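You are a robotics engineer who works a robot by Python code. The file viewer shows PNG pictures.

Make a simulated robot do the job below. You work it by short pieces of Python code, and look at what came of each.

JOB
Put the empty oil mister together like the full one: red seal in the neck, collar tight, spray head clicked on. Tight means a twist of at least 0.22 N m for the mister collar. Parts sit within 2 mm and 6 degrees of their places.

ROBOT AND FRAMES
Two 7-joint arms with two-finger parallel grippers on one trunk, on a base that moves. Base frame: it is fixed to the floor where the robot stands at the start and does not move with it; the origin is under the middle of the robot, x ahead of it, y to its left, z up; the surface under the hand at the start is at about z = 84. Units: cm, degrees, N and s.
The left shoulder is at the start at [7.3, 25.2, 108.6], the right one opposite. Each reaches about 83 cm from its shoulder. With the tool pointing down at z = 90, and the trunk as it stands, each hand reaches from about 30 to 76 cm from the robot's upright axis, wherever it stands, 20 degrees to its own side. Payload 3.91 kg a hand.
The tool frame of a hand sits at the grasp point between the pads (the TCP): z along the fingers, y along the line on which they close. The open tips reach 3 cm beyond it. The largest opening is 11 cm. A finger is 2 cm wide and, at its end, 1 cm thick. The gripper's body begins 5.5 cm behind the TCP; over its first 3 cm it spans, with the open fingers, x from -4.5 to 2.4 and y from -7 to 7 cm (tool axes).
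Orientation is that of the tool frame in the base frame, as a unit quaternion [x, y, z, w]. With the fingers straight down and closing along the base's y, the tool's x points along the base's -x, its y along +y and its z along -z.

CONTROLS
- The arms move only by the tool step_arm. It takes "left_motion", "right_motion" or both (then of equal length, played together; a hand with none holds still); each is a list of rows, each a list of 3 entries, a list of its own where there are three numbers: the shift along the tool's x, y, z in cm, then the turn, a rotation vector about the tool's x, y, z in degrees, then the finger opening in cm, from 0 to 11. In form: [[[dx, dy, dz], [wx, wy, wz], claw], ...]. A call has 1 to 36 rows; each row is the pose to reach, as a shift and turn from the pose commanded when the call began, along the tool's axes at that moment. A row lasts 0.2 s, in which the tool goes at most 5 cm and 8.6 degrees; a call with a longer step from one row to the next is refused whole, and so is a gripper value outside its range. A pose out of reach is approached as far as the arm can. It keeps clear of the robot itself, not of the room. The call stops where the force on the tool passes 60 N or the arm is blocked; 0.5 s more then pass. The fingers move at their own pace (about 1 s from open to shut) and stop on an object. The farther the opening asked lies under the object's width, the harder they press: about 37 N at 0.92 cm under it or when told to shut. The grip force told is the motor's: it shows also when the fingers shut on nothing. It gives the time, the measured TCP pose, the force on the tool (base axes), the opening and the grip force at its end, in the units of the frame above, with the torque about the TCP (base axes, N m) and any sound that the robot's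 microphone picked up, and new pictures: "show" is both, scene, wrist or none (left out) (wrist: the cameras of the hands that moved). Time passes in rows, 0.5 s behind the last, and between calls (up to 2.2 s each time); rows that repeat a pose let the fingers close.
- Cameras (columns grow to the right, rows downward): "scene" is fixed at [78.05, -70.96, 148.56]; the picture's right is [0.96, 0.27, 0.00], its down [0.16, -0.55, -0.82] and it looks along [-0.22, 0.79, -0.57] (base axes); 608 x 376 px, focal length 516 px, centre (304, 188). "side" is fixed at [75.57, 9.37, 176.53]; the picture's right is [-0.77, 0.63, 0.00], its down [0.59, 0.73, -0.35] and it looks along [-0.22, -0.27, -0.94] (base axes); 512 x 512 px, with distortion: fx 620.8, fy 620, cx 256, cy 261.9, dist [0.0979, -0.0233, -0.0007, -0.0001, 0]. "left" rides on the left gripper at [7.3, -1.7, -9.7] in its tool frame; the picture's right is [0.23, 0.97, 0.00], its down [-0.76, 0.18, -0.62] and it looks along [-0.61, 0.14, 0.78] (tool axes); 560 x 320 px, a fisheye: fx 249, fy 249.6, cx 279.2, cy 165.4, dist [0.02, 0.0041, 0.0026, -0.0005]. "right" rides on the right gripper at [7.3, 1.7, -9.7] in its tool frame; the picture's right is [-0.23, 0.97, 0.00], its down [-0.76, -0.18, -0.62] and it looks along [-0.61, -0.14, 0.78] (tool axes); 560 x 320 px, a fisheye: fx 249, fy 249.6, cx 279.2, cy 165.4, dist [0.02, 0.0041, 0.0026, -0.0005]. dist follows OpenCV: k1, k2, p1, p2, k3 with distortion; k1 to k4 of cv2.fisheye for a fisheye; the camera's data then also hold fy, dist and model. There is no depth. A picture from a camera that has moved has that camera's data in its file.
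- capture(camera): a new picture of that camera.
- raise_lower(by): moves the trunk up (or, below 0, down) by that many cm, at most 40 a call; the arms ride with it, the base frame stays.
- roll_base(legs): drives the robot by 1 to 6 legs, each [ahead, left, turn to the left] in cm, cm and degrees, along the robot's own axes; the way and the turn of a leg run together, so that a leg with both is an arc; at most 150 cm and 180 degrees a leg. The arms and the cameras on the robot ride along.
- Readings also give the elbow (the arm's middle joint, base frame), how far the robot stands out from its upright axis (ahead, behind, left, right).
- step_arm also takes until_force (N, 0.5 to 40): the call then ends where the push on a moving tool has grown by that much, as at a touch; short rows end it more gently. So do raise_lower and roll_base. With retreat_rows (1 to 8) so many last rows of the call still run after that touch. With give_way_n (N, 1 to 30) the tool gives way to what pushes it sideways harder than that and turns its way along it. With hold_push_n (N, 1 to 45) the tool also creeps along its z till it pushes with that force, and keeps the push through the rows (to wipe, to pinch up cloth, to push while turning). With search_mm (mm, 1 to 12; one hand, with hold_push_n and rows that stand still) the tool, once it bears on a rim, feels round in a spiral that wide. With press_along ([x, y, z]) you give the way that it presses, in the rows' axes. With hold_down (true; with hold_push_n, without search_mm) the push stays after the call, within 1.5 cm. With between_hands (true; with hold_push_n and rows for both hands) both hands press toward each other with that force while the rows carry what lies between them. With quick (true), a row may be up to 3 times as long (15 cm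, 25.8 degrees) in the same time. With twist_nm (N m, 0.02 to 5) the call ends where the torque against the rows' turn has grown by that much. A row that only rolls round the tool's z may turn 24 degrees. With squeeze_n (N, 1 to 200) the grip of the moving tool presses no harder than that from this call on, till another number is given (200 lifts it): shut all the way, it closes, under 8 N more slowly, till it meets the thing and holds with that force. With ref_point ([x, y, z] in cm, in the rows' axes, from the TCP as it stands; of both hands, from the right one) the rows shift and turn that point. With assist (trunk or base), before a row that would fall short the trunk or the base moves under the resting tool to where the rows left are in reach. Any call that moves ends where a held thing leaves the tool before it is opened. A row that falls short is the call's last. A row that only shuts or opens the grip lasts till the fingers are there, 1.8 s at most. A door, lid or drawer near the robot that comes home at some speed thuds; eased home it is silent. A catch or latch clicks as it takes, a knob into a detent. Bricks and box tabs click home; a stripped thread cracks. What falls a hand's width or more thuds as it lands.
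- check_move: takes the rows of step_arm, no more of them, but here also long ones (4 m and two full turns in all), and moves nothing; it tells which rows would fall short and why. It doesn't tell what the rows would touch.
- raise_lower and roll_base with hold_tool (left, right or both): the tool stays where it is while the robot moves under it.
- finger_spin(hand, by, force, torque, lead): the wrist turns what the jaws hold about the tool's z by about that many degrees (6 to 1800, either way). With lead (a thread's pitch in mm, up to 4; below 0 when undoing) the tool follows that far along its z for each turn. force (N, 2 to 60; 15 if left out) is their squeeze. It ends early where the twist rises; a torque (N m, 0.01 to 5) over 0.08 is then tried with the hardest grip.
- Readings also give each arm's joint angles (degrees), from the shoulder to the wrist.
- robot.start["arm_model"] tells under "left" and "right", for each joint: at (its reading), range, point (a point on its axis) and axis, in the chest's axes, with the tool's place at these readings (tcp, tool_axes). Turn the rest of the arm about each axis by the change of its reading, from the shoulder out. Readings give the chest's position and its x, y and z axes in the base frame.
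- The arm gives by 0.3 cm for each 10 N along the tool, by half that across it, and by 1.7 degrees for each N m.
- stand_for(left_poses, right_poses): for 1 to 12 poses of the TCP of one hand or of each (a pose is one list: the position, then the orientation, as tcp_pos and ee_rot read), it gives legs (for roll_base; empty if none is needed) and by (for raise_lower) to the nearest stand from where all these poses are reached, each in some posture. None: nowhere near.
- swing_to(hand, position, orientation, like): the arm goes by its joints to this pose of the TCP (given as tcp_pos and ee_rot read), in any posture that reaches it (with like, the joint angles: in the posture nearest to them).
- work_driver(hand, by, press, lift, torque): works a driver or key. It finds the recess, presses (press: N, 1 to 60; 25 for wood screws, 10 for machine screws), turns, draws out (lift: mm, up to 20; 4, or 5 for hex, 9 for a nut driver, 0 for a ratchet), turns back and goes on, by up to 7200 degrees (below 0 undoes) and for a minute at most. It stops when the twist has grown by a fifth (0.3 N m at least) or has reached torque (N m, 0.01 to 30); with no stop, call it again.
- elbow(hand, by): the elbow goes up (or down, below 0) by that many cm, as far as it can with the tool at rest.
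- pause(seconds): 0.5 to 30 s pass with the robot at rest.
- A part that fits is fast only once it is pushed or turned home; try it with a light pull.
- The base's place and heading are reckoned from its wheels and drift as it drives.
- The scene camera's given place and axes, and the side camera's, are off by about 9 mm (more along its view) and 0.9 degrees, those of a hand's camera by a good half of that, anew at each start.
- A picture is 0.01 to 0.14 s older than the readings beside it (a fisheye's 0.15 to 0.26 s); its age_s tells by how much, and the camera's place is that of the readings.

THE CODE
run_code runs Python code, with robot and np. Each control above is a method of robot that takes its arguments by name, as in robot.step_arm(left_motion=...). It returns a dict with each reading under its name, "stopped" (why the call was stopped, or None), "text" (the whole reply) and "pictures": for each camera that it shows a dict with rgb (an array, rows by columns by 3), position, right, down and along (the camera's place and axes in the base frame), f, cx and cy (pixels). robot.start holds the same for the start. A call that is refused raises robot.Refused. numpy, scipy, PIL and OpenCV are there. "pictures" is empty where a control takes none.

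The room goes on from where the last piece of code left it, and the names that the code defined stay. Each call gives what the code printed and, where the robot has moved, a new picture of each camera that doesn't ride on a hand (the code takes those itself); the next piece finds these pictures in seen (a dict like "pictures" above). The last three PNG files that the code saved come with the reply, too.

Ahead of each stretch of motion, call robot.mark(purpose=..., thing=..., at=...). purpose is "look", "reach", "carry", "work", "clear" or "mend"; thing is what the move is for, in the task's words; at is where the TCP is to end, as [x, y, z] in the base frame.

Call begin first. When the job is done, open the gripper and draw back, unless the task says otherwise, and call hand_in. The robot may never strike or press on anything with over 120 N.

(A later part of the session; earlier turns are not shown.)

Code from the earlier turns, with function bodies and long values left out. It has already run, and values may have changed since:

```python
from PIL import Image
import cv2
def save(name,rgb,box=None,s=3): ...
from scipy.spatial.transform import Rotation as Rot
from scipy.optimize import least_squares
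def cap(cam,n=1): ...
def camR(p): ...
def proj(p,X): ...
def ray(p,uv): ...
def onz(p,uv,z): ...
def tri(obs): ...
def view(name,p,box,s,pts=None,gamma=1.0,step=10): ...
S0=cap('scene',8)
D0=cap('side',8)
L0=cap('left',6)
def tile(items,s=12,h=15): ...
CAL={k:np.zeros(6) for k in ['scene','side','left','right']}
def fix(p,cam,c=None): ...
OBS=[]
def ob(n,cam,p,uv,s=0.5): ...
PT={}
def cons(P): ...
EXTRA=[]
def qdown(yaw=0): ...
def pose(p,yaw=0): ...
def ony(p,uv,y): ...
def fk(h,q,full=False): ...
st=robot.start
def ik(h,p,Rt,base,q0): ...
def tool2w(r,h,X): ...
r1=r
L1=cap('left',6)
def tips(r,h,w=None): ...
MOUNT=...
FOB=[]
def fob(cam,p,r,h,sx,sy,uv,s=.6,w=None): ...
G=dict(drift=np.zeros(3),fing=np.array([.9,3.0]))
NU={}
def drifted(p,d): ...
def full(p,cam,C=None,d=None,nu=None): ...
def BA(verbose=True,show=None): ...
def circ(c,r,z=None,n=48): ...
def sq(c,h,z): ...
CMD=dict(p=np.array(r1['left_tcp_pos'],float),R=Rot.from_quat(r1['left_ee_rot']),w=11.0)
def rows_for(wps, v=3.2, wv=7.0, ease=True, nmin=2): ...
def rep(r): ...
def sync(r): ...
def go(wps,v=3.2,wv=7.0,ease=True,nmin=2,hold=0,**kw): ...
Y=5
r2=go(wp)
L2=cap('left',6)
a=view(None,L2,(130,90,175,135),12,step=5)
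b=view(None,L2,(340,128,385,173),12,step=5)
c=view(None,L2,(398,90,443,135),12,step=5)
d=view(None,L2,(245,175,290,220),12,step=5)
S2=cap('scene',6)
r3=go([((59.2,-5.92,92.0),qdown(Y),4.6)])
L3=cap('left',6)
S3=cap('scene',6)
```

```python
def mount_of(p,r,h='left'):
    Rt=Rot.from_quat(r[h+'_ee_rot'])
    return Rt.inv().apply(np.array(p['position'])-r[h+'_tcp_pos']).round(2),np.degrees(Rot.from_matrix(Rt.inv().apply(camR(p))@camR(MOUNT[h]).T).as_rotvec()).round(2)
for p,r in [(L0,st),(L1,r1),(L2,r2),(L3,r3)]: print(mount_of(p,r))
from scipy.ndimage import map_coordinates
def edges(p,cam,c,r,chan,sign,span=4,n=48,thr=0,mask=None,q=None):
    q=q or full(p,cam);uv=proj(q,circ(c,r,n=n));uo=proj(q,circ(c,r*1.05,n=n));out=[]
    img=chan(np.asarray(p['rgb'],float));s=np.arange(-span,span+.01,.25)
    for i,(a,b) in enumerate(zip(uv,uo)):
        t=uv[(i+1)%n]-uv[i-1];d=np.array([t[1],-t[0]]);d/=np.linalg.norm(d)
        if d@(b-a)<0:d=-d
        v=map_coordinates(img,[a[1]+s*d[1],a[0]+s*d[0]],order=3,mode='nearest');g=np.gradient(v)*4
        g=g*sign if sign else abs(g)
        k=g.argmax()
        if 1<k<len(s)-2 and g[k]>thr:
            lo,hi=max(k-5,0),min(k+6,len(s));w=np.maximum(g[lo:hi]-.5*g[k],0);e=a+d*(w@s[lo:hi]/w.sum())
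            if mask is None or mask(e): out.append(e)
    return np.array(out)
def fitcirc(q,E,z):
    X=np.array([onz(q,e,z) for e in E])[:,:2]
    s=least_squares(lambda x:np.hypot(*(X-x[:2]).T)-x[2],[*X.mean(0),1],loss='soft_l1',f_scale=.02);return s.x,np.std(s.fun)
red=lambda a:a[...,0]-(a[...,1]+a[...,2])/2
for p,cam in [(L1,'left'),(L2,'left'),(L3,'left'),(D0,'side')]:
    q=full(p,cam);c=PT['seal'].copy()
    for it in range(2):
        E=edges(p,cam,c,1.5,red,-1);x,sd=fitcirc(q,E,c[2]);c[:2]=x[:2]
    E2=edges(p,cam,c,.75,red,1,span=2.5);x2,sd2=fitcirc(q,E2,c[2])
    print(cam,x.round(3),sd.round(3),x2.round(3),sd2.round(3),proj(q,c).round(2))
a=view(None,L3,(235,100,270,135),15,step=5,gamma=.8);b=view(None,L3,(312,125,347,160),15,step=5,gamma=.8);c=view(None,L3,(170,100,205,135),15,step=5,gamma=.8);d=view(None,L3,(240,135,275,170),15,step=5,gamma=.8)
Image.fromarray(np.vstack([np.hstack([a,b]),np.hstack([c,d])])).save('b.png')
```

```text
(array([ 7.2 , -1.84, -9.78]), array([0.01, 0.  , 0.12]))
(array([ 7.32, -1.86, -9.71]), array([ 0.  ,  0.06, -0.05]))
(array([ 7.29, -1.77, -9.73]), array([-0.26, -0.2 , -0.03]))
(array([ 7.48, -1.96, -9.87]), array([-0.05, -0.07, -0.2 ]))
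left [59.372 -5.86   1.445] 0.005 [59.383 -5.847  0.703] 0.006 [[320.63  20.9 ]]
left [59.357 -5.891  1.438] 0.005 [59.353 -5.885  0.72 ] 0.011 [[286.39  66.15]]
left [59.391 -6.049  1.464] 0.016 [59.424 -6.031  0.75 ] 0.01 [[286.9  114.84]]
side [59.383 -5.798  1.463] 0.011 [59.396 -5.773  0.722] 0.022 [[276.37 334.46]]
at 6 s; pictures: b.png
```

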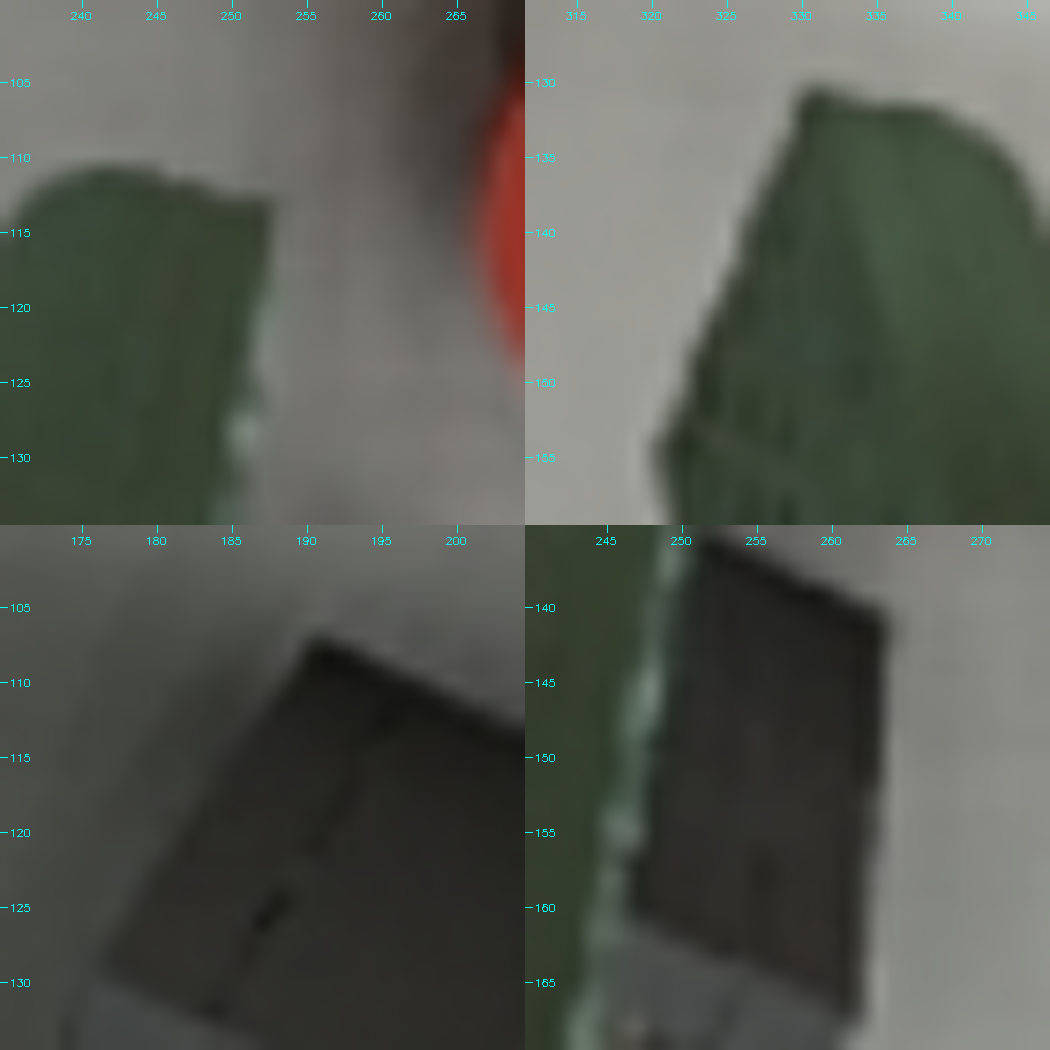

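```python
MP=np.array(MOUNT['left']['position']);MR=camR(MOUNT['left'])
def fuse(p,r,cp=None,cR=None,wc=2):
    if 'raw' not in p: p['raw']=(np.array(p['position']),camR(p))
    pos,M=p['raw'];Rc=Rot.from_matrix(M.T@MR);Rr=Rot.from_quat(r['left_ee_rot'])
    Rs=[Rc,Rr]+([cR] if cR is not None else []);w=[1,1]+([wc] if cR is not None else [])
    Rm=Rot.concatenate(Rs).mean(w)
    ps=[pos-Rm.apply(MP),np.array(r['left_tcp_pos'])]+([np.array(cp)] if cp is not None else [])
    w=[1,1]+([wc] if cp is not None else [])
    t=np.average(ps,0,w)
    p['position']=t+Rm.apply(MP);p['right'],p['down'],p['along']=Rm.apply(MR);p['tcp']=t;p['R']=Rm
    print('fused',t.round(2),'cam',(ps[0]-t).round(2),'read',(ps[1]-t).round(2),'cmd',(ps[2]-t).round(2) if cp is not None else None)
    return dict(left_tcp_pos=t,left_ee_rot=Rm.as_quat(),left_width=r['left_width'])
OFF=np.array([.07,-.02,.01])
f1=fuse(L1,r1,np.array([63.77,-11.93,119.96])+OFF,Rot.from_quat(r1['left_ee_rot']));f2=fuse(L2,r2,np.array([59.35,-6.1,104])+OFF,qdown(5));f3=fuse(L3,r3,np.array([59.2,-5.92,92])+OFF,qdown(5))
CMD['p']=CMD['p']+OFF
for n,uv,s in [('seal',(286.9,114.7),.3),('h1',(190.6,106.5),.5),('h4t',(262,167.3),.5),('h4',(263.8,140.3),.5),('h1t',(176,129.3),.7)]: ob(n,'left',L3,uv,s)
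ob('h4','left',L2,(271.8,85.8),.5);ob('h1t','scene',S0,(297.7,278.6),.7);ob('h1t','left',L2,(217.5,71),.8)
EXTRA.append(lambda P:np.r_[(P['h4']-P['h4t'])[:2]/.03,(P['h1']-P['h1t'])[:2]/.03,(P['h4'][2]-P['h1'][2])/.02,(P['h4t'][2]-P['h1t'][2])/.02])
fob('left',None,r3,'left',1,-1,(252.8,112.8),.5,w=4.61);fob('left',None,r3,'left',1,1,(330.2,130),.5,w=4.61);fob('left',None,r3,'left',-1,1,(320.3,154.5),.6,w=4.61)
fob('scene',S3,f3,'left',-1,1,(306.3,239),.8)
import inspect
BA()
```

```text
fused [ 63.79 -11.97 119.96] cam [-0.08 -0.09 -0.01] read [-0.02  0.04 -0.  ] cmd [0.05 0.02 0.01]
fused [ 59.44  -6.07 104.03] cam [-0.    0.05  0.01] read [0.04 0.06 0.03] cmd [-0.02 -0.05 -0.02]
fused [59.28 -5.97 91.99] cam [-0.08 -0.15  0.05] read [ 0.1   0.09 -0.09] cmd [-0.01  0.03  0.02]
cost 55.0 drift [ 0.35 -0.26  0.12] fing [0.95 3.  ]
scene [ 0.61 -0.6  -1.49  0.15  0.05 -0.39] [0.2  0.17 0.21 0.13 0.15 0.14]
side [-0.27 -0.03  0.34  0.33 -0.37 -0.17] [0.26 0.28 0.2  0.19 0.17 0.15]
left [-0.59 -0.13 -0.43 -0.34 -0.23  0.4 ] [0.04 0.05 0.06 0.13 0.13 0.1 ]
right [-0.16  0.05  0.88  0.03  0.3  -0.41] [0.06 0.07 0.1  0.15 0.14 0.13]
collar [ 69.81 -21.14  87.15] [0.07 0.06 0.11] sc(0.0,0.2) si(0.3,0.4) ri(0.1,-0.0) le(0.6,0.1) le(0.3,0.1) ri(0.1,0.0) le(-0.6,-0.2)
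flange [80.   -2.13 96.14] [0.09 0.09 0.14] sc(-0.2,0.0) si(-0.0,0.1) le(-0.1,0.5)
fullhead [ 74.26 -31.55 100.77] [0.09 0.09 0.13] sc(-0.1,0.1) si(0.2,0.4) le(-0.8,0.8)
h1 [ 61.35 -13.01  85.07] [0.06 0.05 0.11] sc(0.5,0.2) ri(-0.0,-0.4) le(0.1,-0.6) le(0.1,0.4) le(0.2,-0.0) le(0.0,0.0)
h1t [ 61.36 -13.    88.52] [0.06 0.05 0.11] le(-0.5,-0.1) sc(0.2,0.0) le(0.3,-0.3)
h2 [ 67.64 -14.26  85.07] [0.08 0.08 0.12] sc(0.1,0.1) ri(-0.2,-0.7) ri(-0.1,0.5)
h2t [ 67.64 -14.27  88.52] [0.08 0.07 0.11] sc(0.2,0.4) si(-0.1,-0.1) le(0.3,-0.4) ri(0.6,0.2)
h3t [68.96 -7.94 88.52] [0.11 0.13 0.11] sc(0.4,0.0) si(0.4,-0.4)
h4 [62.57 -6.73 85.07] [0.06 0.05 0.12] le(0.3,-0.0) le(-0.2,-0.0)
h4t [62.57 -6.72 88.52] [0.06 0.05 0.11] sc(-0.6,-0.2) si(0.4,0.7) le(0.1,0.1) le(-0.3,0.5) le(-0.2,-0.2)
head [ 83.97 -13.19  86.85] [0.11 0.09 0.16] sc(-0.2,0.6) si(0.0,-0.0) le(0.0,0.1) ri(0.8,0.2)
mA [ 49.24 -34.72  85.07] [0.1  0.1  0.11] si(0.2,0.0) ri(-0.2,0.6) le(-0.1,-0.1)
mB [58.74 13.92 85.05] [0.08 0.1  0.12] si(-0.1,0.0) sc(-0.5,-0.2) ri(-0.1,0.5) le(-0.2,0.0) le(-0.2,-0.4) le(0.7,0.4)
mC [ 82.44 -41.12  85.07] [0.14 0.11 0.12] si(-0.1,-0.2) ri(-0.3,-0.2) ri(0.6,-0.4)
mE [91.9   7.58 85.07] [0.13 0.14 0.12] sc(0.3,-0.1) le(-0.3,-0.2) ri(-0.6,-0.1)
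neck [ 65.12 -10.37  96.19] [0.08 0.08 0.13] sc(0.1,-0.4) si(-0.1,0.1) ri(1.2,0.5) le(0.6,1.0) ri(-0.2,-0.3) le(-0.9,-0.1)
seal [59.4  -5.93 86.01] [0.06 0.05 0.13] sc(0.1,0.2) si(-0.2,-0.2) le(-0.2,-0.1) le(0.0,0.1) le(0.1,0.0)
standfoot [80.   -2.13 85.07] [0.09 0.08 0.12] sc(-0.2,0.4) si(0.1,-0.2) le(1.1,-0.8) ri(-0.5,-0.4) le(0.2,-0.1) ri(-0.3,0.0) le(0.2,0.8)
stem [80.   -2.11 98.94] [0.08 0.08 0.12] sc(0.1,-0.2) si(-0.1,-0.1) le(0.1,-0.3) ri(-0.3,0.5)
fingers le(0.2,0.4) le(0.5,-0.3) le(0.4,0.9) le(0.0,2.1) ri(-0.0,0.4) ri(-0.8,-1.2) sc(-0.1,-0.6) sc(-0.0,-0.8) sc(0.0,-1.0) sc(0.1,0.7) sc(-0.5,0.9) sc(0.5,-1.5) sc(0.7,-0.4) sc(-0.6,0.4) sc(0.8,-0.3) si(0.3,0.3) si(-1.3,-2.2) le(-0.2,-0.1) le(-0.2,-0.1) le(-0.3,-0.5) sc(0.1,-0.4) le(1.5,0.4) le(-0.9,-0.3) le(-1.0,-0.1) sc(-0.8,0.1)
at 6 s; pictures: none, as the robot has not moved
```

```python
G['fing']=np.r_[G['fing'][:2],0.05]
def BA(verbose=True,show=None):
    names=sorted({o[0] for o in OBS});cams=list(CAL)
    hp=list({id(o[2]):1 for o in OBS if o[1] in('left','right')});fused={id(o[2]) for o in OBS if 'tcp' in o[2]}
    for n in names:
        if n not in PT:
            o=[(full(p,c),uv) for m,c,p,uv,s in OBS if m==n]
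            PT[n]=tri(o)[0] if len(o)>1 else onz(o[0][0],o[0][1],85.5)
    x0=np.concatenate([CAL[c] for c in cams]+[G['drift'],G['fing']]+[NU.get(i,np.zeros(6)) for i in hp]+[PT[n] for n in names])
    o1=30+6*len(hp)
    def un(x): return {c:x[6*i:6*i+6] for i,c in enumerate(cams)},x[24:27],x[27:30],{k:x[30+6*i:36+6*i] for i,k in enumerate(hp)},{n:x[o1+3*i:o1+3+3*i] for i,n in enumerate(names)}
    def fres(C,d,fg,get):
        out=[];mc={c:fix(MOUNT[c],c,C[c]) for c in MOUNT}
        for cam,p,r,h,sx,sy,w,uv,s in FOB:
            X=np.array([sx*fg[0],sy*(w/2+fg[2]),fg[1]])
            if p is None: out.append((proj(mc[cam],X)[0]-uv))
            else:
                W=tool2w(r,h,X)
                if r is st: W=drifted(dict(position=W,right=[1,0,0],down=[1,0,0],along=[1,0,0]),d)['position']
                out.append(proj(get(p,cam),W)[0]-uv)
        return out
    def res(x):
        C,d,fg,nu,P=un(x);r=[];cache={}
        def get(p,c):
            if id(p) not in cache: cache[id(p)]=full(p,c,C,d,nu)
            return cache[id(p)]
        for n,c,p,uv,s in OBS: r+=list((proj(get(p,c),P[n])[0]-uv)/s)
        for e,o in zip(fres(C,d,fg,get),FOB): r+=list(e/o[-1])
        for c in cams:
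            k=1 if c in('scene','side') else .55
            r+=list(C[c]/(k*np.array([.5,.5,.9,.55,.55,.55])))
        r+=list(d/[.6,.6,.5])+list((fg-[.95,3,0])/[.1,.06,.15])
        for k in nu: r+=list(nu[k]/np.array([.05,.05,.05,.08,.08,.08])/(1 if k in fused else 2))
        r+=cons(P)
        for e in EXTRA: r+=list(np.atleast_1d(e(P)))
        return np.array(r)
    s=least_squares(res,x0,loss='soft_l1',f_scale=2,max_nfev=15)
    C,d,fg,nu,P=un(s.x);CAL.update(C);PT.update(P);NU.update(nu);G['drift']=d;G['fing']=fg
    sd=np.sqrt(np.diag(np.linalg.pinv(s.jac.T@s.jac)));SD=un(sd)[-1]
    if verbose:
        print('cost',round(s.cost,1),'drift',d.round(2),'fing',fg.round(2))
        for c in cams: print(c,CAL[c].round(2),un(sd)[0][c].round(2))
        for n in (show or names): print(n,PT[n].round(2),SD[n].round(2),' '.join('%s(%.1f,%.1f)'%(c[:2],*(proj(full(p,c),PT[n])[0]-uv)) for m,c,p,uv,s_ in OBS if m==n))
        print('fingers',' '.join('%s(%.1f,%.1f)'%(o[0][:2],*e) for e,o in zip(fres(C,d,fg,full),FOB)))
BA(show=['seal','neck','h1','h2','h3t','h4','h4t','collar','stem','flange','head','fullhead'])
```

```text
cost 41.1 drift [ 0.26 -0.25  0.14] fing [0.96 3.01 0.11]
scene [ 0.73 -0.52 -1.64  0.04  0.09 -0.38] [0.22 0.18 0.21 0.13 0.16 0.14]
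side [-0.28  0.1   0.07  0.22 -0.35 -0.17] [0.27 0.29 0.22 0.19 0.18 0.17]
left [-0.6  -0.12 -0.75 -0.2  -0.23  0.46] [0.04 0.06 0.09 0.15 0.15 0.11]
right [-0.14  0.07  0.64  0.12  0.35 -0.38] [0.07 0.08 0.12 0.18 0.18 0.16]
seal [59.34 -5.94 86.11] [0.06 0.05 0.14] sc(-0.1,0.3) si(-0.1,-0.2) le(-0.2,-0.0) le(0.1,0.1) le(0.1,0.0)
neck [ 65.09 -10.39  96.32] [0.08 0.08 0.14] sc(-0.1,-0.5) si(-0.2,-0.0) ri(1.2,0.5) le(0.5,1.3) ri(-0.3,-0.3) le(-0.6,-0.2)
h1 [ 61.31 -13.08  85.21] [0.06 0.06 0.12] sc(0.2,0.3) ri(-0.2,-0.4) le(-0.0,-0.6) le(-0.1,0.4) le(0.1,-0.0) le(0.1,0.1)
h2 [ 67.63 -14.28  85.21] [0.08 0.08 0.12] sc(0.0,0.1) ri(-0.2,-0.7) ri(-0.1,0.5)
h3t [68.94 -7.96 88.65] [0.11 0.13 0.12] sc(0.3,-0.0) si(0.3,-0.5)
h4 [62.53 -6.74 85.21] [0.07 0.06 0.12] le(0.3,0.0) le(-0.2,-0.0)
h4t [62.53 -6.74 88.66] [0.06 0.05 0.11] sc(-0.8,-0.3) si(0.4,0.6) le(0.1,0.2) le(-0.3,0.6) le(-0.2,-0.2)
collar [ 69.79 -21.19  87.32] [0.07 0.06 0.12] sc(-0.1,0.0) si(0.2,0.2) ri(0.1,0.0) le(0.6,0.2) le(0.3,0.1) ri(-0.1,0.1) le(-0.4,-0.2)
stem [80.   -2.09 99.05] [0.09 0.09 0.12] sc(0.2,-0.3) si(-0.1,-0.1) le(-0.0,-0.5) ri(-0.3,0.6)
flange [80.   -2.11 96.25] [0.09 0.09 0.14] sc(-0.2,0.0) si(-0.1,0.1) le(-0.2,0.3)
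head [ 83.97 -13.2   86.98] [0.11 0.09 0.16] sc(-0.1,0.5) si(-0.0,-0.0) le(0.1,-0.1) ri(0.8,0.2)
fullhead [ 74.28 -31.61 100.89] [0.09 0.09 0.13] sc(-0.1,0.1) si(0.0,0.4) le(-0.5,0.6)
fingers le(0.1,0.4) le(0.3,-0.3) le(0.3,0.7) le(-0.0,1.8) ri(0.3,0.4) ri(-1.1,-1.3) sc(0.2,-0.3) sc(0.4,-0.4) sc(-0.3,-0.1) sc(0.7,0.0) sc(0.3,0.3) sc(-0.2,-0.8) sc(0.9,-0.4) sc(-0.3,0.4) sc(0.2,0.5) si(0.1,0.8) si(-0.6,-0.9) le(-0.6,-0.2) le(-0.1,0.0) le(-0.1,-0.6) sc(0.5,-0.1) le(0.3,0.1) le(-0.1,-0.0) le(-0.2,-0.1) sc(-0.5,0.3)
at 6 s; pictures: none, as the robot has not moved
```

```python
Y=3.5
r=go([((59.26,-5.94,88.6),qdown(Y),4.0)],v=1.0,until_force=4)
if not r['stopped']:
    r4=go([((59.26,-5.94,88.6),qdown(Y),0)],ease=False,nmin=1,hold=1,squeeze_n=8)
L4=cap('left',6);S4=cap('scene',6)
view('a.png',L4,(220,80,360,200),8,step=10,gamma=.8)
view('b.png',S4,(260,190,370,310),8,gamma=.7)
```

```text
t 7.8 stop None pos [59.36, -6.03, 88.55] ypr [ 3.7 -0.1  0.1] F [-0.7, -0.3, -0.6] M [-0.02, 0.01, 0.01] w 4.04 g 0.0 q [127.0, 38.4, -98.6, 131.1, 90.6, -83.5, 106.7]
  > left joints allow a turn about the tool's z of: [270.0, -60.0]
  rows 6 meas-target [ 0.1  -0.09 -0.05]
t 9.2 stop None pos [59.35, -6.02, 88.56] ypr [ 3.7 -0.1  0.1] F [0.3, 0.1, -0.5] M [-0.01, 0.02, -0.01] w 2.79 g 9.2 q [127.0, 38.4, -98.6, 131.1, 90.6, -83.5, 106.7]
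  > left joints allow a turn about the tool's z of: [270.0, -60.0]
  rows 2 meas-target [ 0.09 -0.08 -0.04]
at 9 s; pictures: scene, side, a.png, b.png
```

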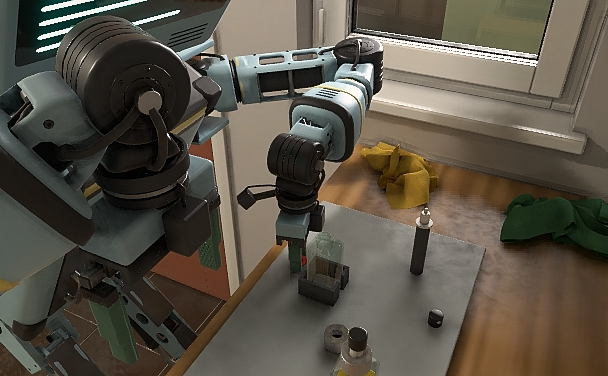

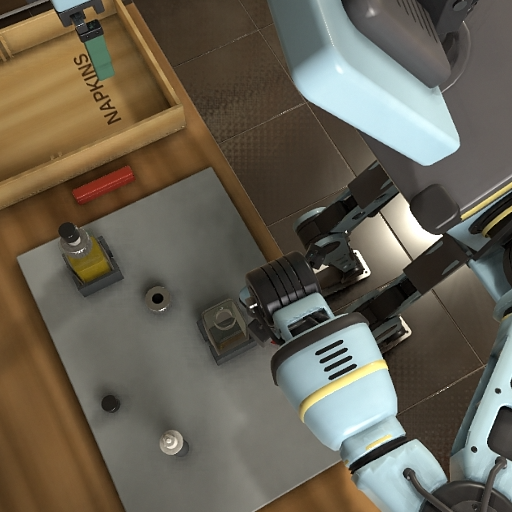

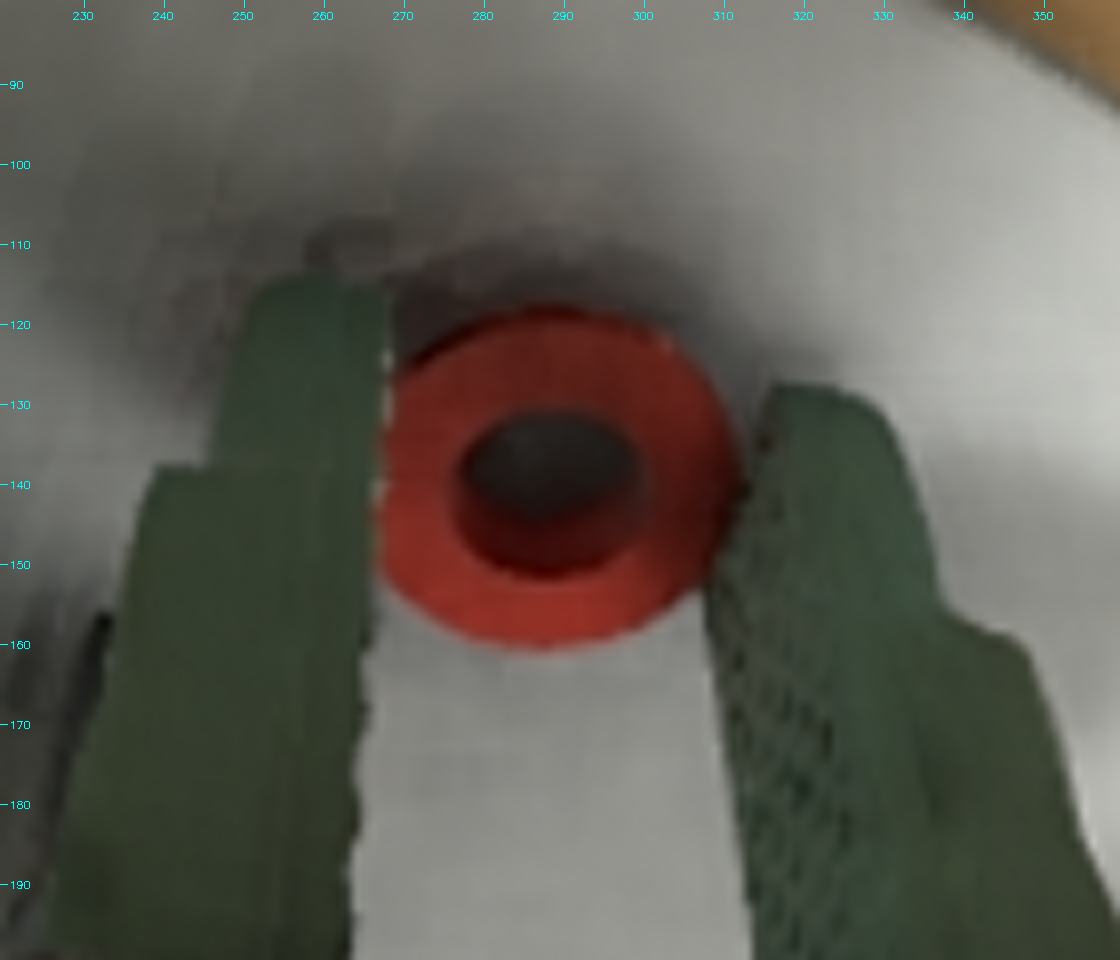

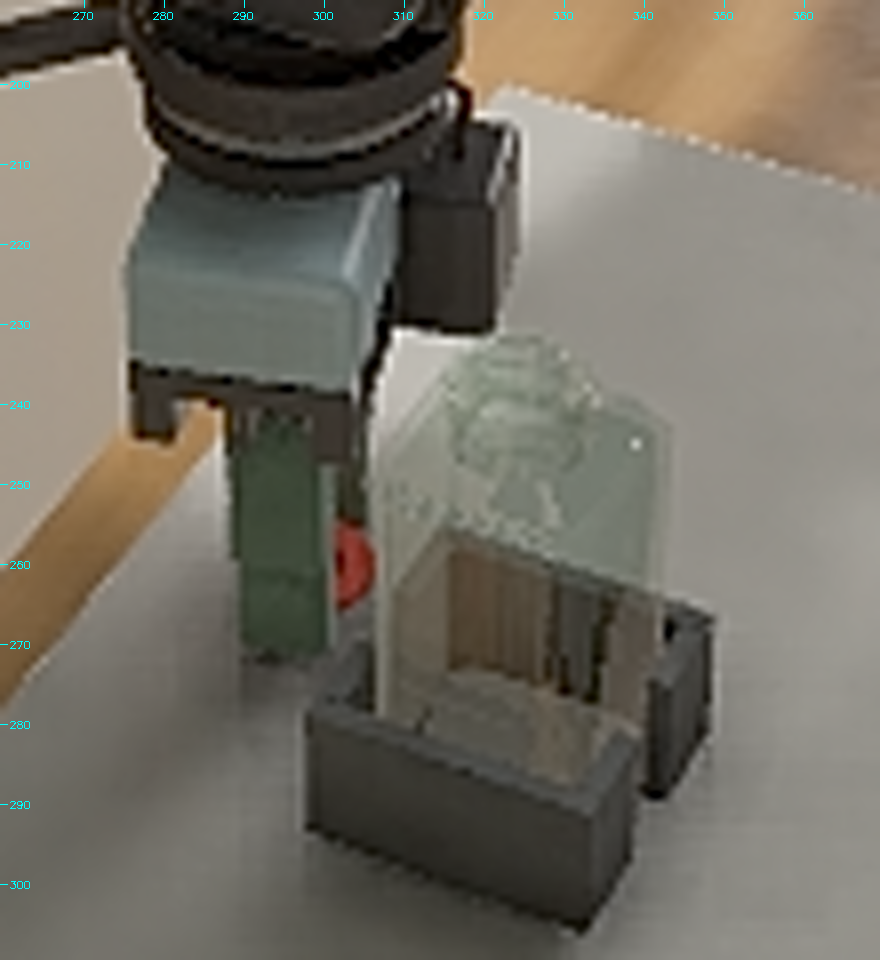

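```python
f4=fuse(L4,r4,CMD['p'],CMD['R'])
qT=fix(MOUNT['left'],'left')
for zt in (2.4,2.5,2.6):
    c=np.array([-.1,0,zt])
    for it in range(2):
        E=edges(L4,'left',c,1.45,red,-1,q=qT,span=3,mask=lambda e:272<e[0]<306);x,sd=fitcirc(qT,E,zt);c[:2]=x[:2]
    print(zt,x.round(3),sd.round(3))
robot.mark(purpose="carry",thing="red seal",at=[65.05,-10.45,99.2])
r5=go([((59.2,-5.92,93),qdown(Y),0),((59.6,-6.2,100.5),qdown(Y),0),((62,-8.1,103.6),qdown(Y),0),((65.0,-10.45,104),qdown(Y),0)],v=2.8)
L5=cap('left',8);S5=cap('scene',6)
f5=fuse(L5,r5,CMD['p'],CMD['R'])
view('a.png',L5,(220,40,360,180),8,proj(full(L5,'left'),np.vstack([circ(PT['neck'],1.45,n=24),circ(PT['neck'],1.1,n=24)])),step=10,gamma=.8)
view('b.png',S5,(290,170,370,290),10,gamma=.8)
```

```text
fused [59.29 -6.   88.6 ] cam [-0.01 -0.09  0.04] read [ 0.06 -0.02 -0.04] cmd [-0.03  0.06 -0.  ]
2.4 [-0.068 -0.022  1.511] 0.037
2.5 [-0.127 -0.003  1.524] 0.038
2.6 [-0.191  0.018  1.534] 0.037
t 11.7 stop None pos [64.93, -10.38, 103.79] ypr [3.6 0.1 0.3] F [0.0, 0.5, -0.9] M [-0.03, 0.0, -0.02] w 2.79 g 9.5 q [139.8, 29.9, -87.1, 109.5, 109.8, -96.2, 95.4]
  > left joints allow a turn about the tool's z of: [270.0, -80.0]
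  rows 10 meas-target [-0.07  0.07 -0.21]
fused [ 65.   -10.47 103.9 ] cam [ 0.07 -0.14 -0.1 ] read [-0.07  0.09 -0.11] cmd [-0.    0.02  0.1 ]
at 12 s; pictures: scene, side, a.png, b.png
```

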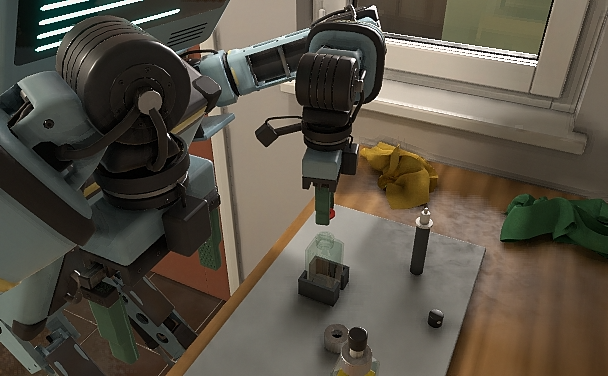

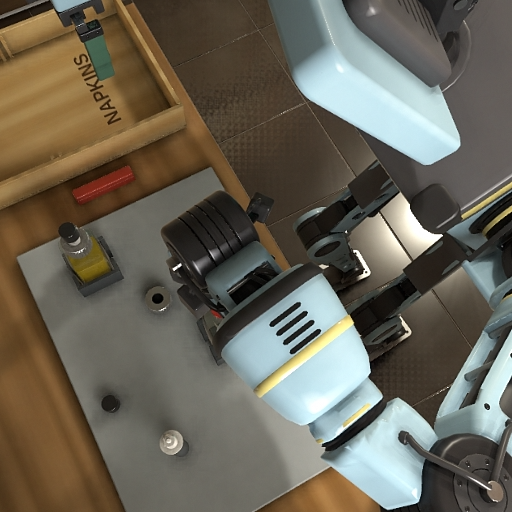

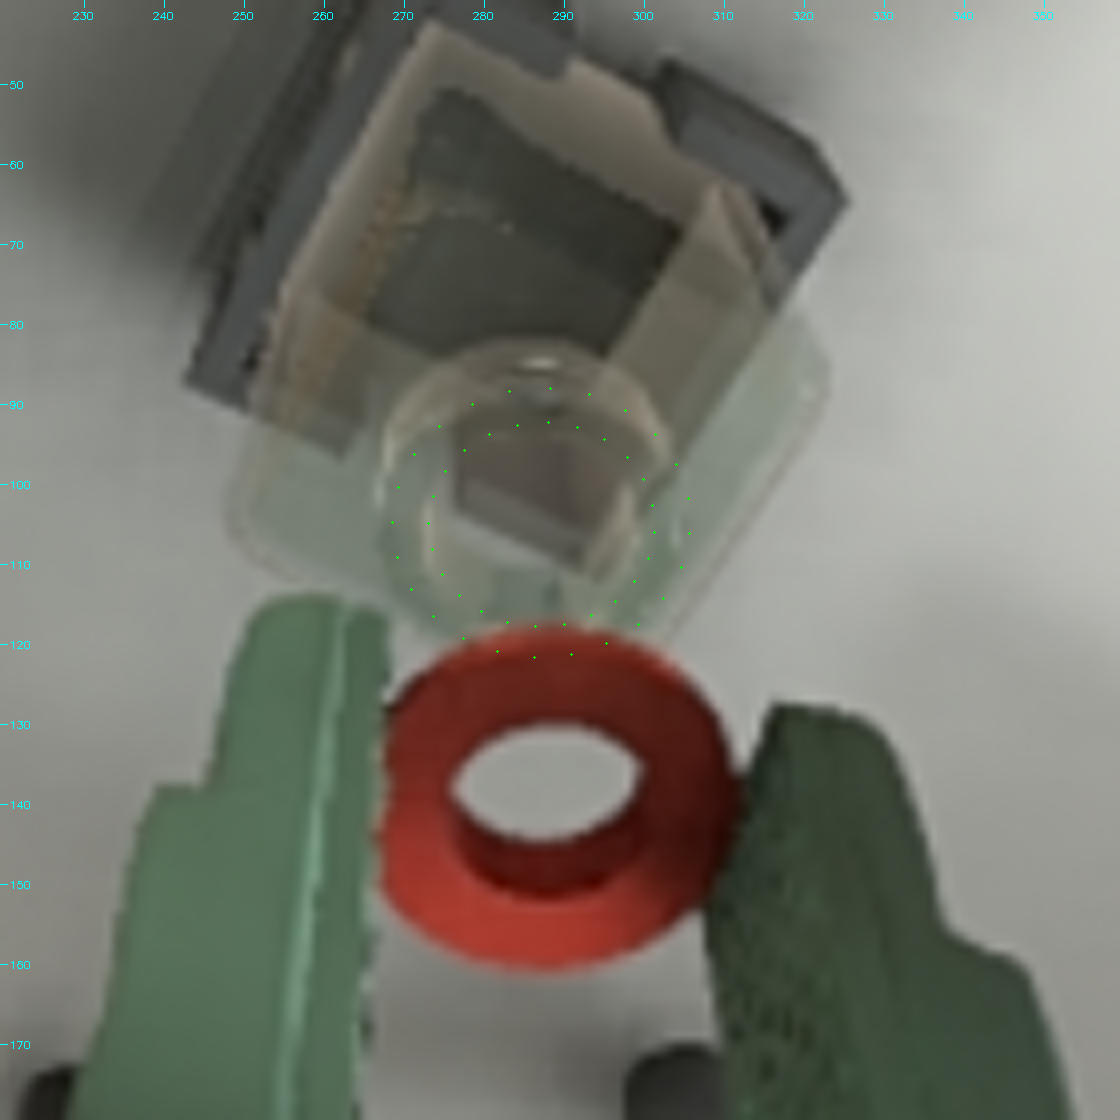

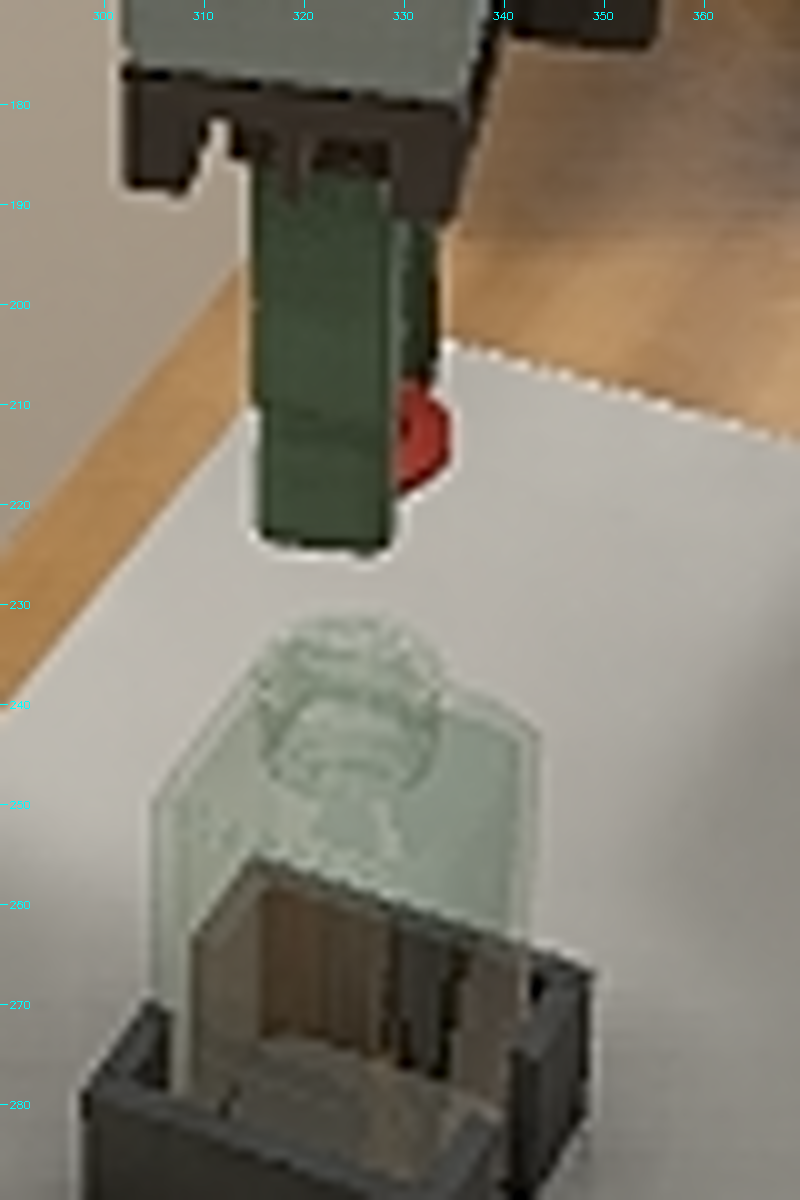

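```python
def enh(p,sig=6,k=2.5):
    a=np.asarray(p['rgb'],np.float32);b=cv2.GaussianBlur(a,(0,0),sig);return dict(p,rgb=np.clip(128+(a-b)*k+(b-128)*.5,0,255))
view('a.png',enh(L5),(255,72,320,130),18,step=5)
view('b.png',L5,(232,20,335,100),11,proj(full(L5,'left'),[PT[n] for n in PT]),step=5,gamma=.8)
for zt in (2.4,2.5,2.6):
    c=np.array([-.1,0,zt])
    for it in range(2):
        E=edges(L5,'left',c,.74,red,1,q=qT,span=3,mask=lambda e:e[1]<138)
        E2=edges(L5,'left',c,.74,lambda a:a[...,0],1,q=qT,span=3,mask=lambda e:e[1]>146)
        x,sd=fitcirc(qT,np.vstack([E,E2]),zt);c[:2]=x[:2]
    print(zt,x.round(3),sd.round(3))
```

```text
2.4 [-0.116 -0.003  0.786] 0.014
2.5 [-0.177  0.017  0.793] 0.013
2.6 [-0.239  0.036  0.798] 0.013
at 12 s; pictures: a.png, b.png
```

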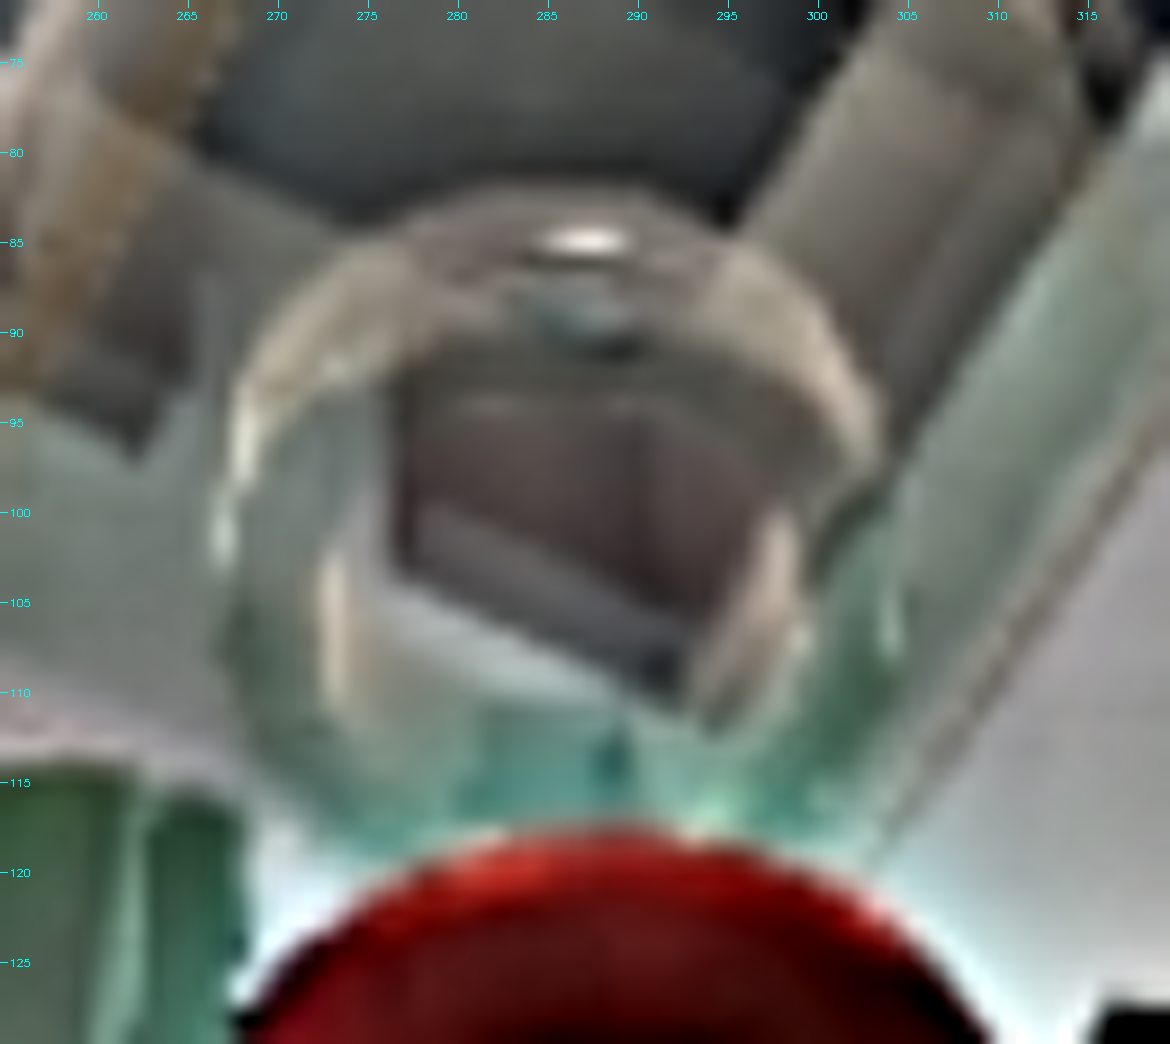

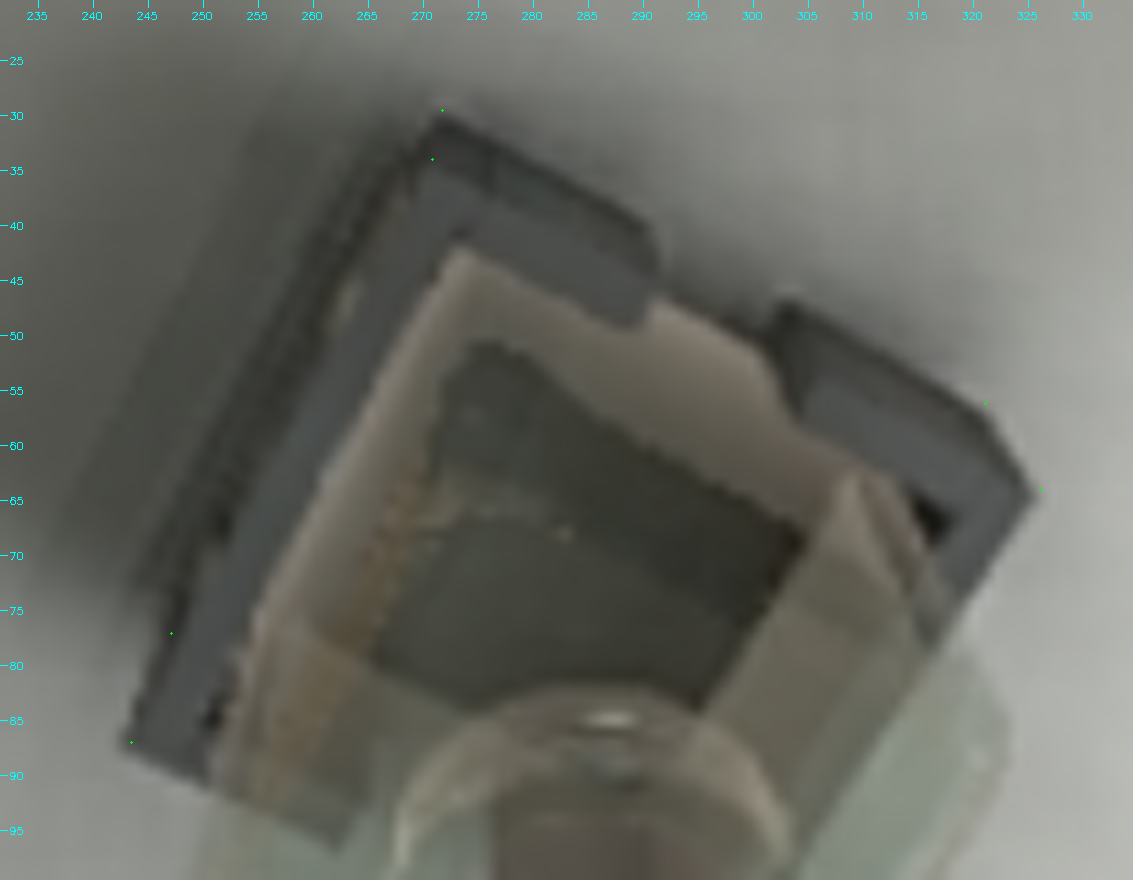

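```python
for n,uv,s in [('neck',(285.9,105.6),.4),('h1',(271.6,29.6),.5),('h4t',(325.8,64.3),.5),('h2t',(242.4,87.3),.5),('h4',(321.3,57),.6)]: ob(n,'left',L5,uv,s)
fob('left',None,r5,'left',1,-1,(268.3,116.2),.6,w=2.79);fob('left',None,r5,'left',1,1,(316.3,127),.6,w=2.79)
EXTRA.append(lambda P:(P['neck']-(P['h2t']+P['h4t'])/2)[:2]/.08)
BA(show=['seal','neck','h1','h2t','h3t','h4','h4t','collar','stem','flange','head','fullhead'])
print((PT['h2t']+PT['h4t'])/2,(PT['h1t']+PT['h3t'])/2)
q5=full(L5,'left');qT=fix(MOUNT['left'],'left')
N=PT['neck']
view('a.png',enh(L5),(255,72,320,130),18,proj(q5,np.vstack([circ(N,1.45,n=36),circ(N,1.08,n=36),circ(N,1.45,N[2]-1.9,n=18),circ(N,1.08,N[2]-2,n=18)])),step=5)
sc=proj(qT,[-.177,.017,2.5])[0]
for zt in (2.4,2.5,2.6):
    X=onz(qT,sc,zt);print(zt,X.round(2))
# seal and neck in the camera's own frame: where the seal's axis meets the neck's plane
Rw=Rot.from_matrix(camR(q5).T@camR(qT));tw=np.array(q5['position'])-Rw.apply(qT['position'])
print('tool pose by picture',tw.round(2),(Rw*qdown(0).inv()).as_euler('ZYX',degrees=True).round(2),'cmd',CMD['p'])
print('seal',(tw+Rw.apply(onz(qT,sc,2.5))).round(2),'neck',N.round(2))
```

```text
cost 43.5 drift [ 0.27 -0.27  0.13] fing [0.96 3.01 0.11]
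scene [ 0.73 -0.53 -1.63  0.05  0.09 -0.38] [0.22 0.17 0.2  0.12 0.16 0.14]
side [-0.28  0.07  0.08  0.24 -0.35 -0.17] [0.27 0.29 0.21 0.19 0.18 0.17]
left [-0.6  -0.12 -0.75 -0.19 -0.23  0.47] [0.04 0.05 0.09 0.14 0.14 0.1 ]
right [-0.14  0.07  0.66  0.13  0.34 -0.39] [0.07 0.08 0.12 0.18 0.18 0.16]
seal [59.35 -5.95 86.11] [0.06 0.05 0.14] sc(-0.1,0.2) si(-0.1,-0.2) le(-0.1,-0.0) le(0.1,0.1) le(0.0,0.0)
neck [ 65.09 -10.47  96.35] [0.06 0.05 0.13] sc(-0.2,-0.4) si(-0.4,-0.4) ri(0.9,0.6) le(0.1,1.3) ri(-0.4,-0.3) le(-1.4,-0.2) le(0.1,0.0)
h1 [ 61.31 -13.08  85.22] [0.06 0.05 0.12] sc(0.2,0.2) ri(-0.1,-0.5) le(0.0,-0.6) le(-0.0,0.3) le(0.2,-0.0) le(0.1,0.1) le(-0.1,0.2)
h2t [ 67.64 -14.33  88.66] [0.07 0.06 0.11] sc(0.1,0.5) si(-0.3,-0.2) le(0.2,-0.2) ri(0.4,0.2) le(0.4,-0.0)
h3t [68.95 -7.98 88.66] [0.11 0.13 0.11] sc(0.3,-0.0) si(0.3,-0.5)
h4 [62.55 -6.74 85.22] [0.06 0.05 0.12] le(0.4,0.1) le(-0.1,0.1) le(-0.4,-0.5)
h4t [62.54 -6.74 88.66] [0.06 0.05 0.11] sc(-0.7,-0.4) si(0.4,0.8) le(0.2,0.3) le(-0.2,0.6) le(-0.2,-0.2) le(0.1,-0.0)
collar [ 69.8  -21.21  87.32] [0.07 0.06 0.12] sc(-0.1,0.0) si(0.2,0.2) ri(0.1,-0.0) le(0.6,0.1) le(0.3,0.1) ri(-0.0,0.1) le(-0.4,-0.2)
stem [80.01 -2.11 99.06] [0.08 0.08 0.12] sc(0.2,-0.3) si(-0.1,-0.1) le(-0.1,-0.5) ri(-0.3,0.6)
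flange [80.   -2.13 96.26] [0.08 0.09 0.14] sc(-0.2,0.0) si(-0.0,0.1) le(-0.3,0.3)
head [ 83.98 -13.22  87.  ] [0.1  0.09 0.16] sc(-0.1,0.5) si(-0.0,-0.0) le(0.1,-0.1) ri(0.9,0.2)
fullhead [ 74.28 -31.62 100.9 ] [0.09 0.09 0.13] sc(-0.1,0.1) si(0.0,0.4) le(-0.5,0.6)
fingers le(0.2,0.4) le(0.3,-0.3) le(0.3,0.8) le(0.0,1.8) ri(0.3,0.3) ri(-1.2,-1.3) sc(0.1,-0.3) sc(0.4,-0.4) sc(-0.3,-0.1) sc(0.7,-0.0) sc(0.3,0.3) sc(-0.1,-0.9) sc(0.9,-0.3) sc(-0.3,0.5) sc(0.2,0.5) si(0.1,0.8) si(-0.5,-0.8) le(-0.5,-0.2) le(-0.1,0.1) le(-0.1,-0.6) sc(0.4,-0.2) le(0.3,0.2) le(-0.1,0.0) le(-0.2,-0.1) sc(-0.5,0.2) le(-0.1,-0.1) le(0.0,-0.3)
[ 65.09306689 -10.5339481   88.66343029] [ 65.13339121 -10.52396218  88.66297621]
2.4 [-0.12 -0.    2.4 ]
2.5 [-0.18  0.02  2.5 ]
2.6 [-0.24  0.04  2.6 ]
tool pose by picture [ 64.98 -10.46 103.88] [3.56 0.05 0.15] cmd [ 65.   -10.45 104.  ]
seal [ 65.15 -10.42 101.38] neck [ 65.09 -10.47  96.35]
at 12 s; pictures: a.png
```

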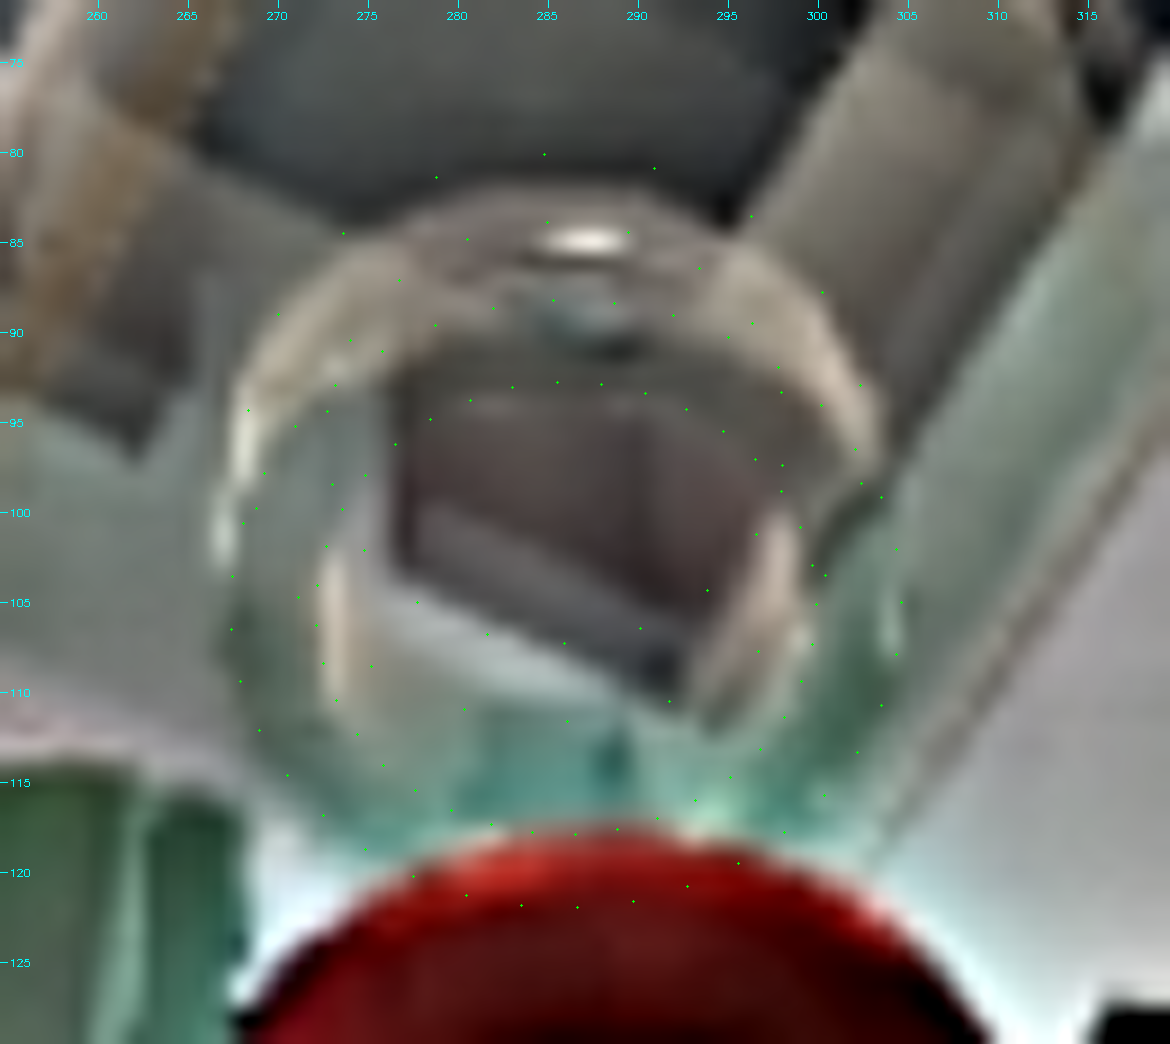

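```python
r=go([((64.97,-10.51,100.5),qdown(Y),0)],v=1.5)
r6=go([((64.97,-10.51,98.9),qdown(Y),0)],v=.15,ease=False,until_force=3)
L6=cap('left',6);S6=cap('scene',6)
view('a.png',L6,(220,70,360,190),8,step=10,gamma=.8)
view('b.png',S6,(290,190,370,290),10,gamma=.8)
```

```text
t 13.0 stop None pos [65.07, -10.53, 100.39] ypr [ 3.7 -0.   0.2] F [0.1, -0.6, -0.1] M [0.01, 0.01, 0.04] w 2.79 g 9.5 q [137.4, 30.4, -89.8, 112.1, 106.4, -92.7, 96.4]
  > left joints allow a turn about the tool's z of: [270.0, -80.0]
  rows 5 meas-target [ 0.1  -0.02 -0.11]
t 15.0 stop stopped in row 7 (left hand): the force on the tool changed by as much as was asked; the commanded pose now lies on the row's line, as far along as the tool got pos [64.99, -10.47, 99.6] ypr [ 3.7 -0.   0.2] F [1.1, 0.2, 0.3] M [-0.01, -0.06, 0.03] w 2.79 g 8.9 q [136.5, 30.4, -90.2, 112.5, 105.5, -92.2, 96.7]
  > left joints allow a turn about the tool's z of: [270.0, -80.0]
  > stopped in row 7 (left hand): the force on the tool changed by as much as was asked; the commanded pose now lies on the row's line, as far along as the tool got
  rows 11 meas-target [0.02 0.04 0.7 ]
at 15 s; pictures: scene, side, a.png, b.png
```

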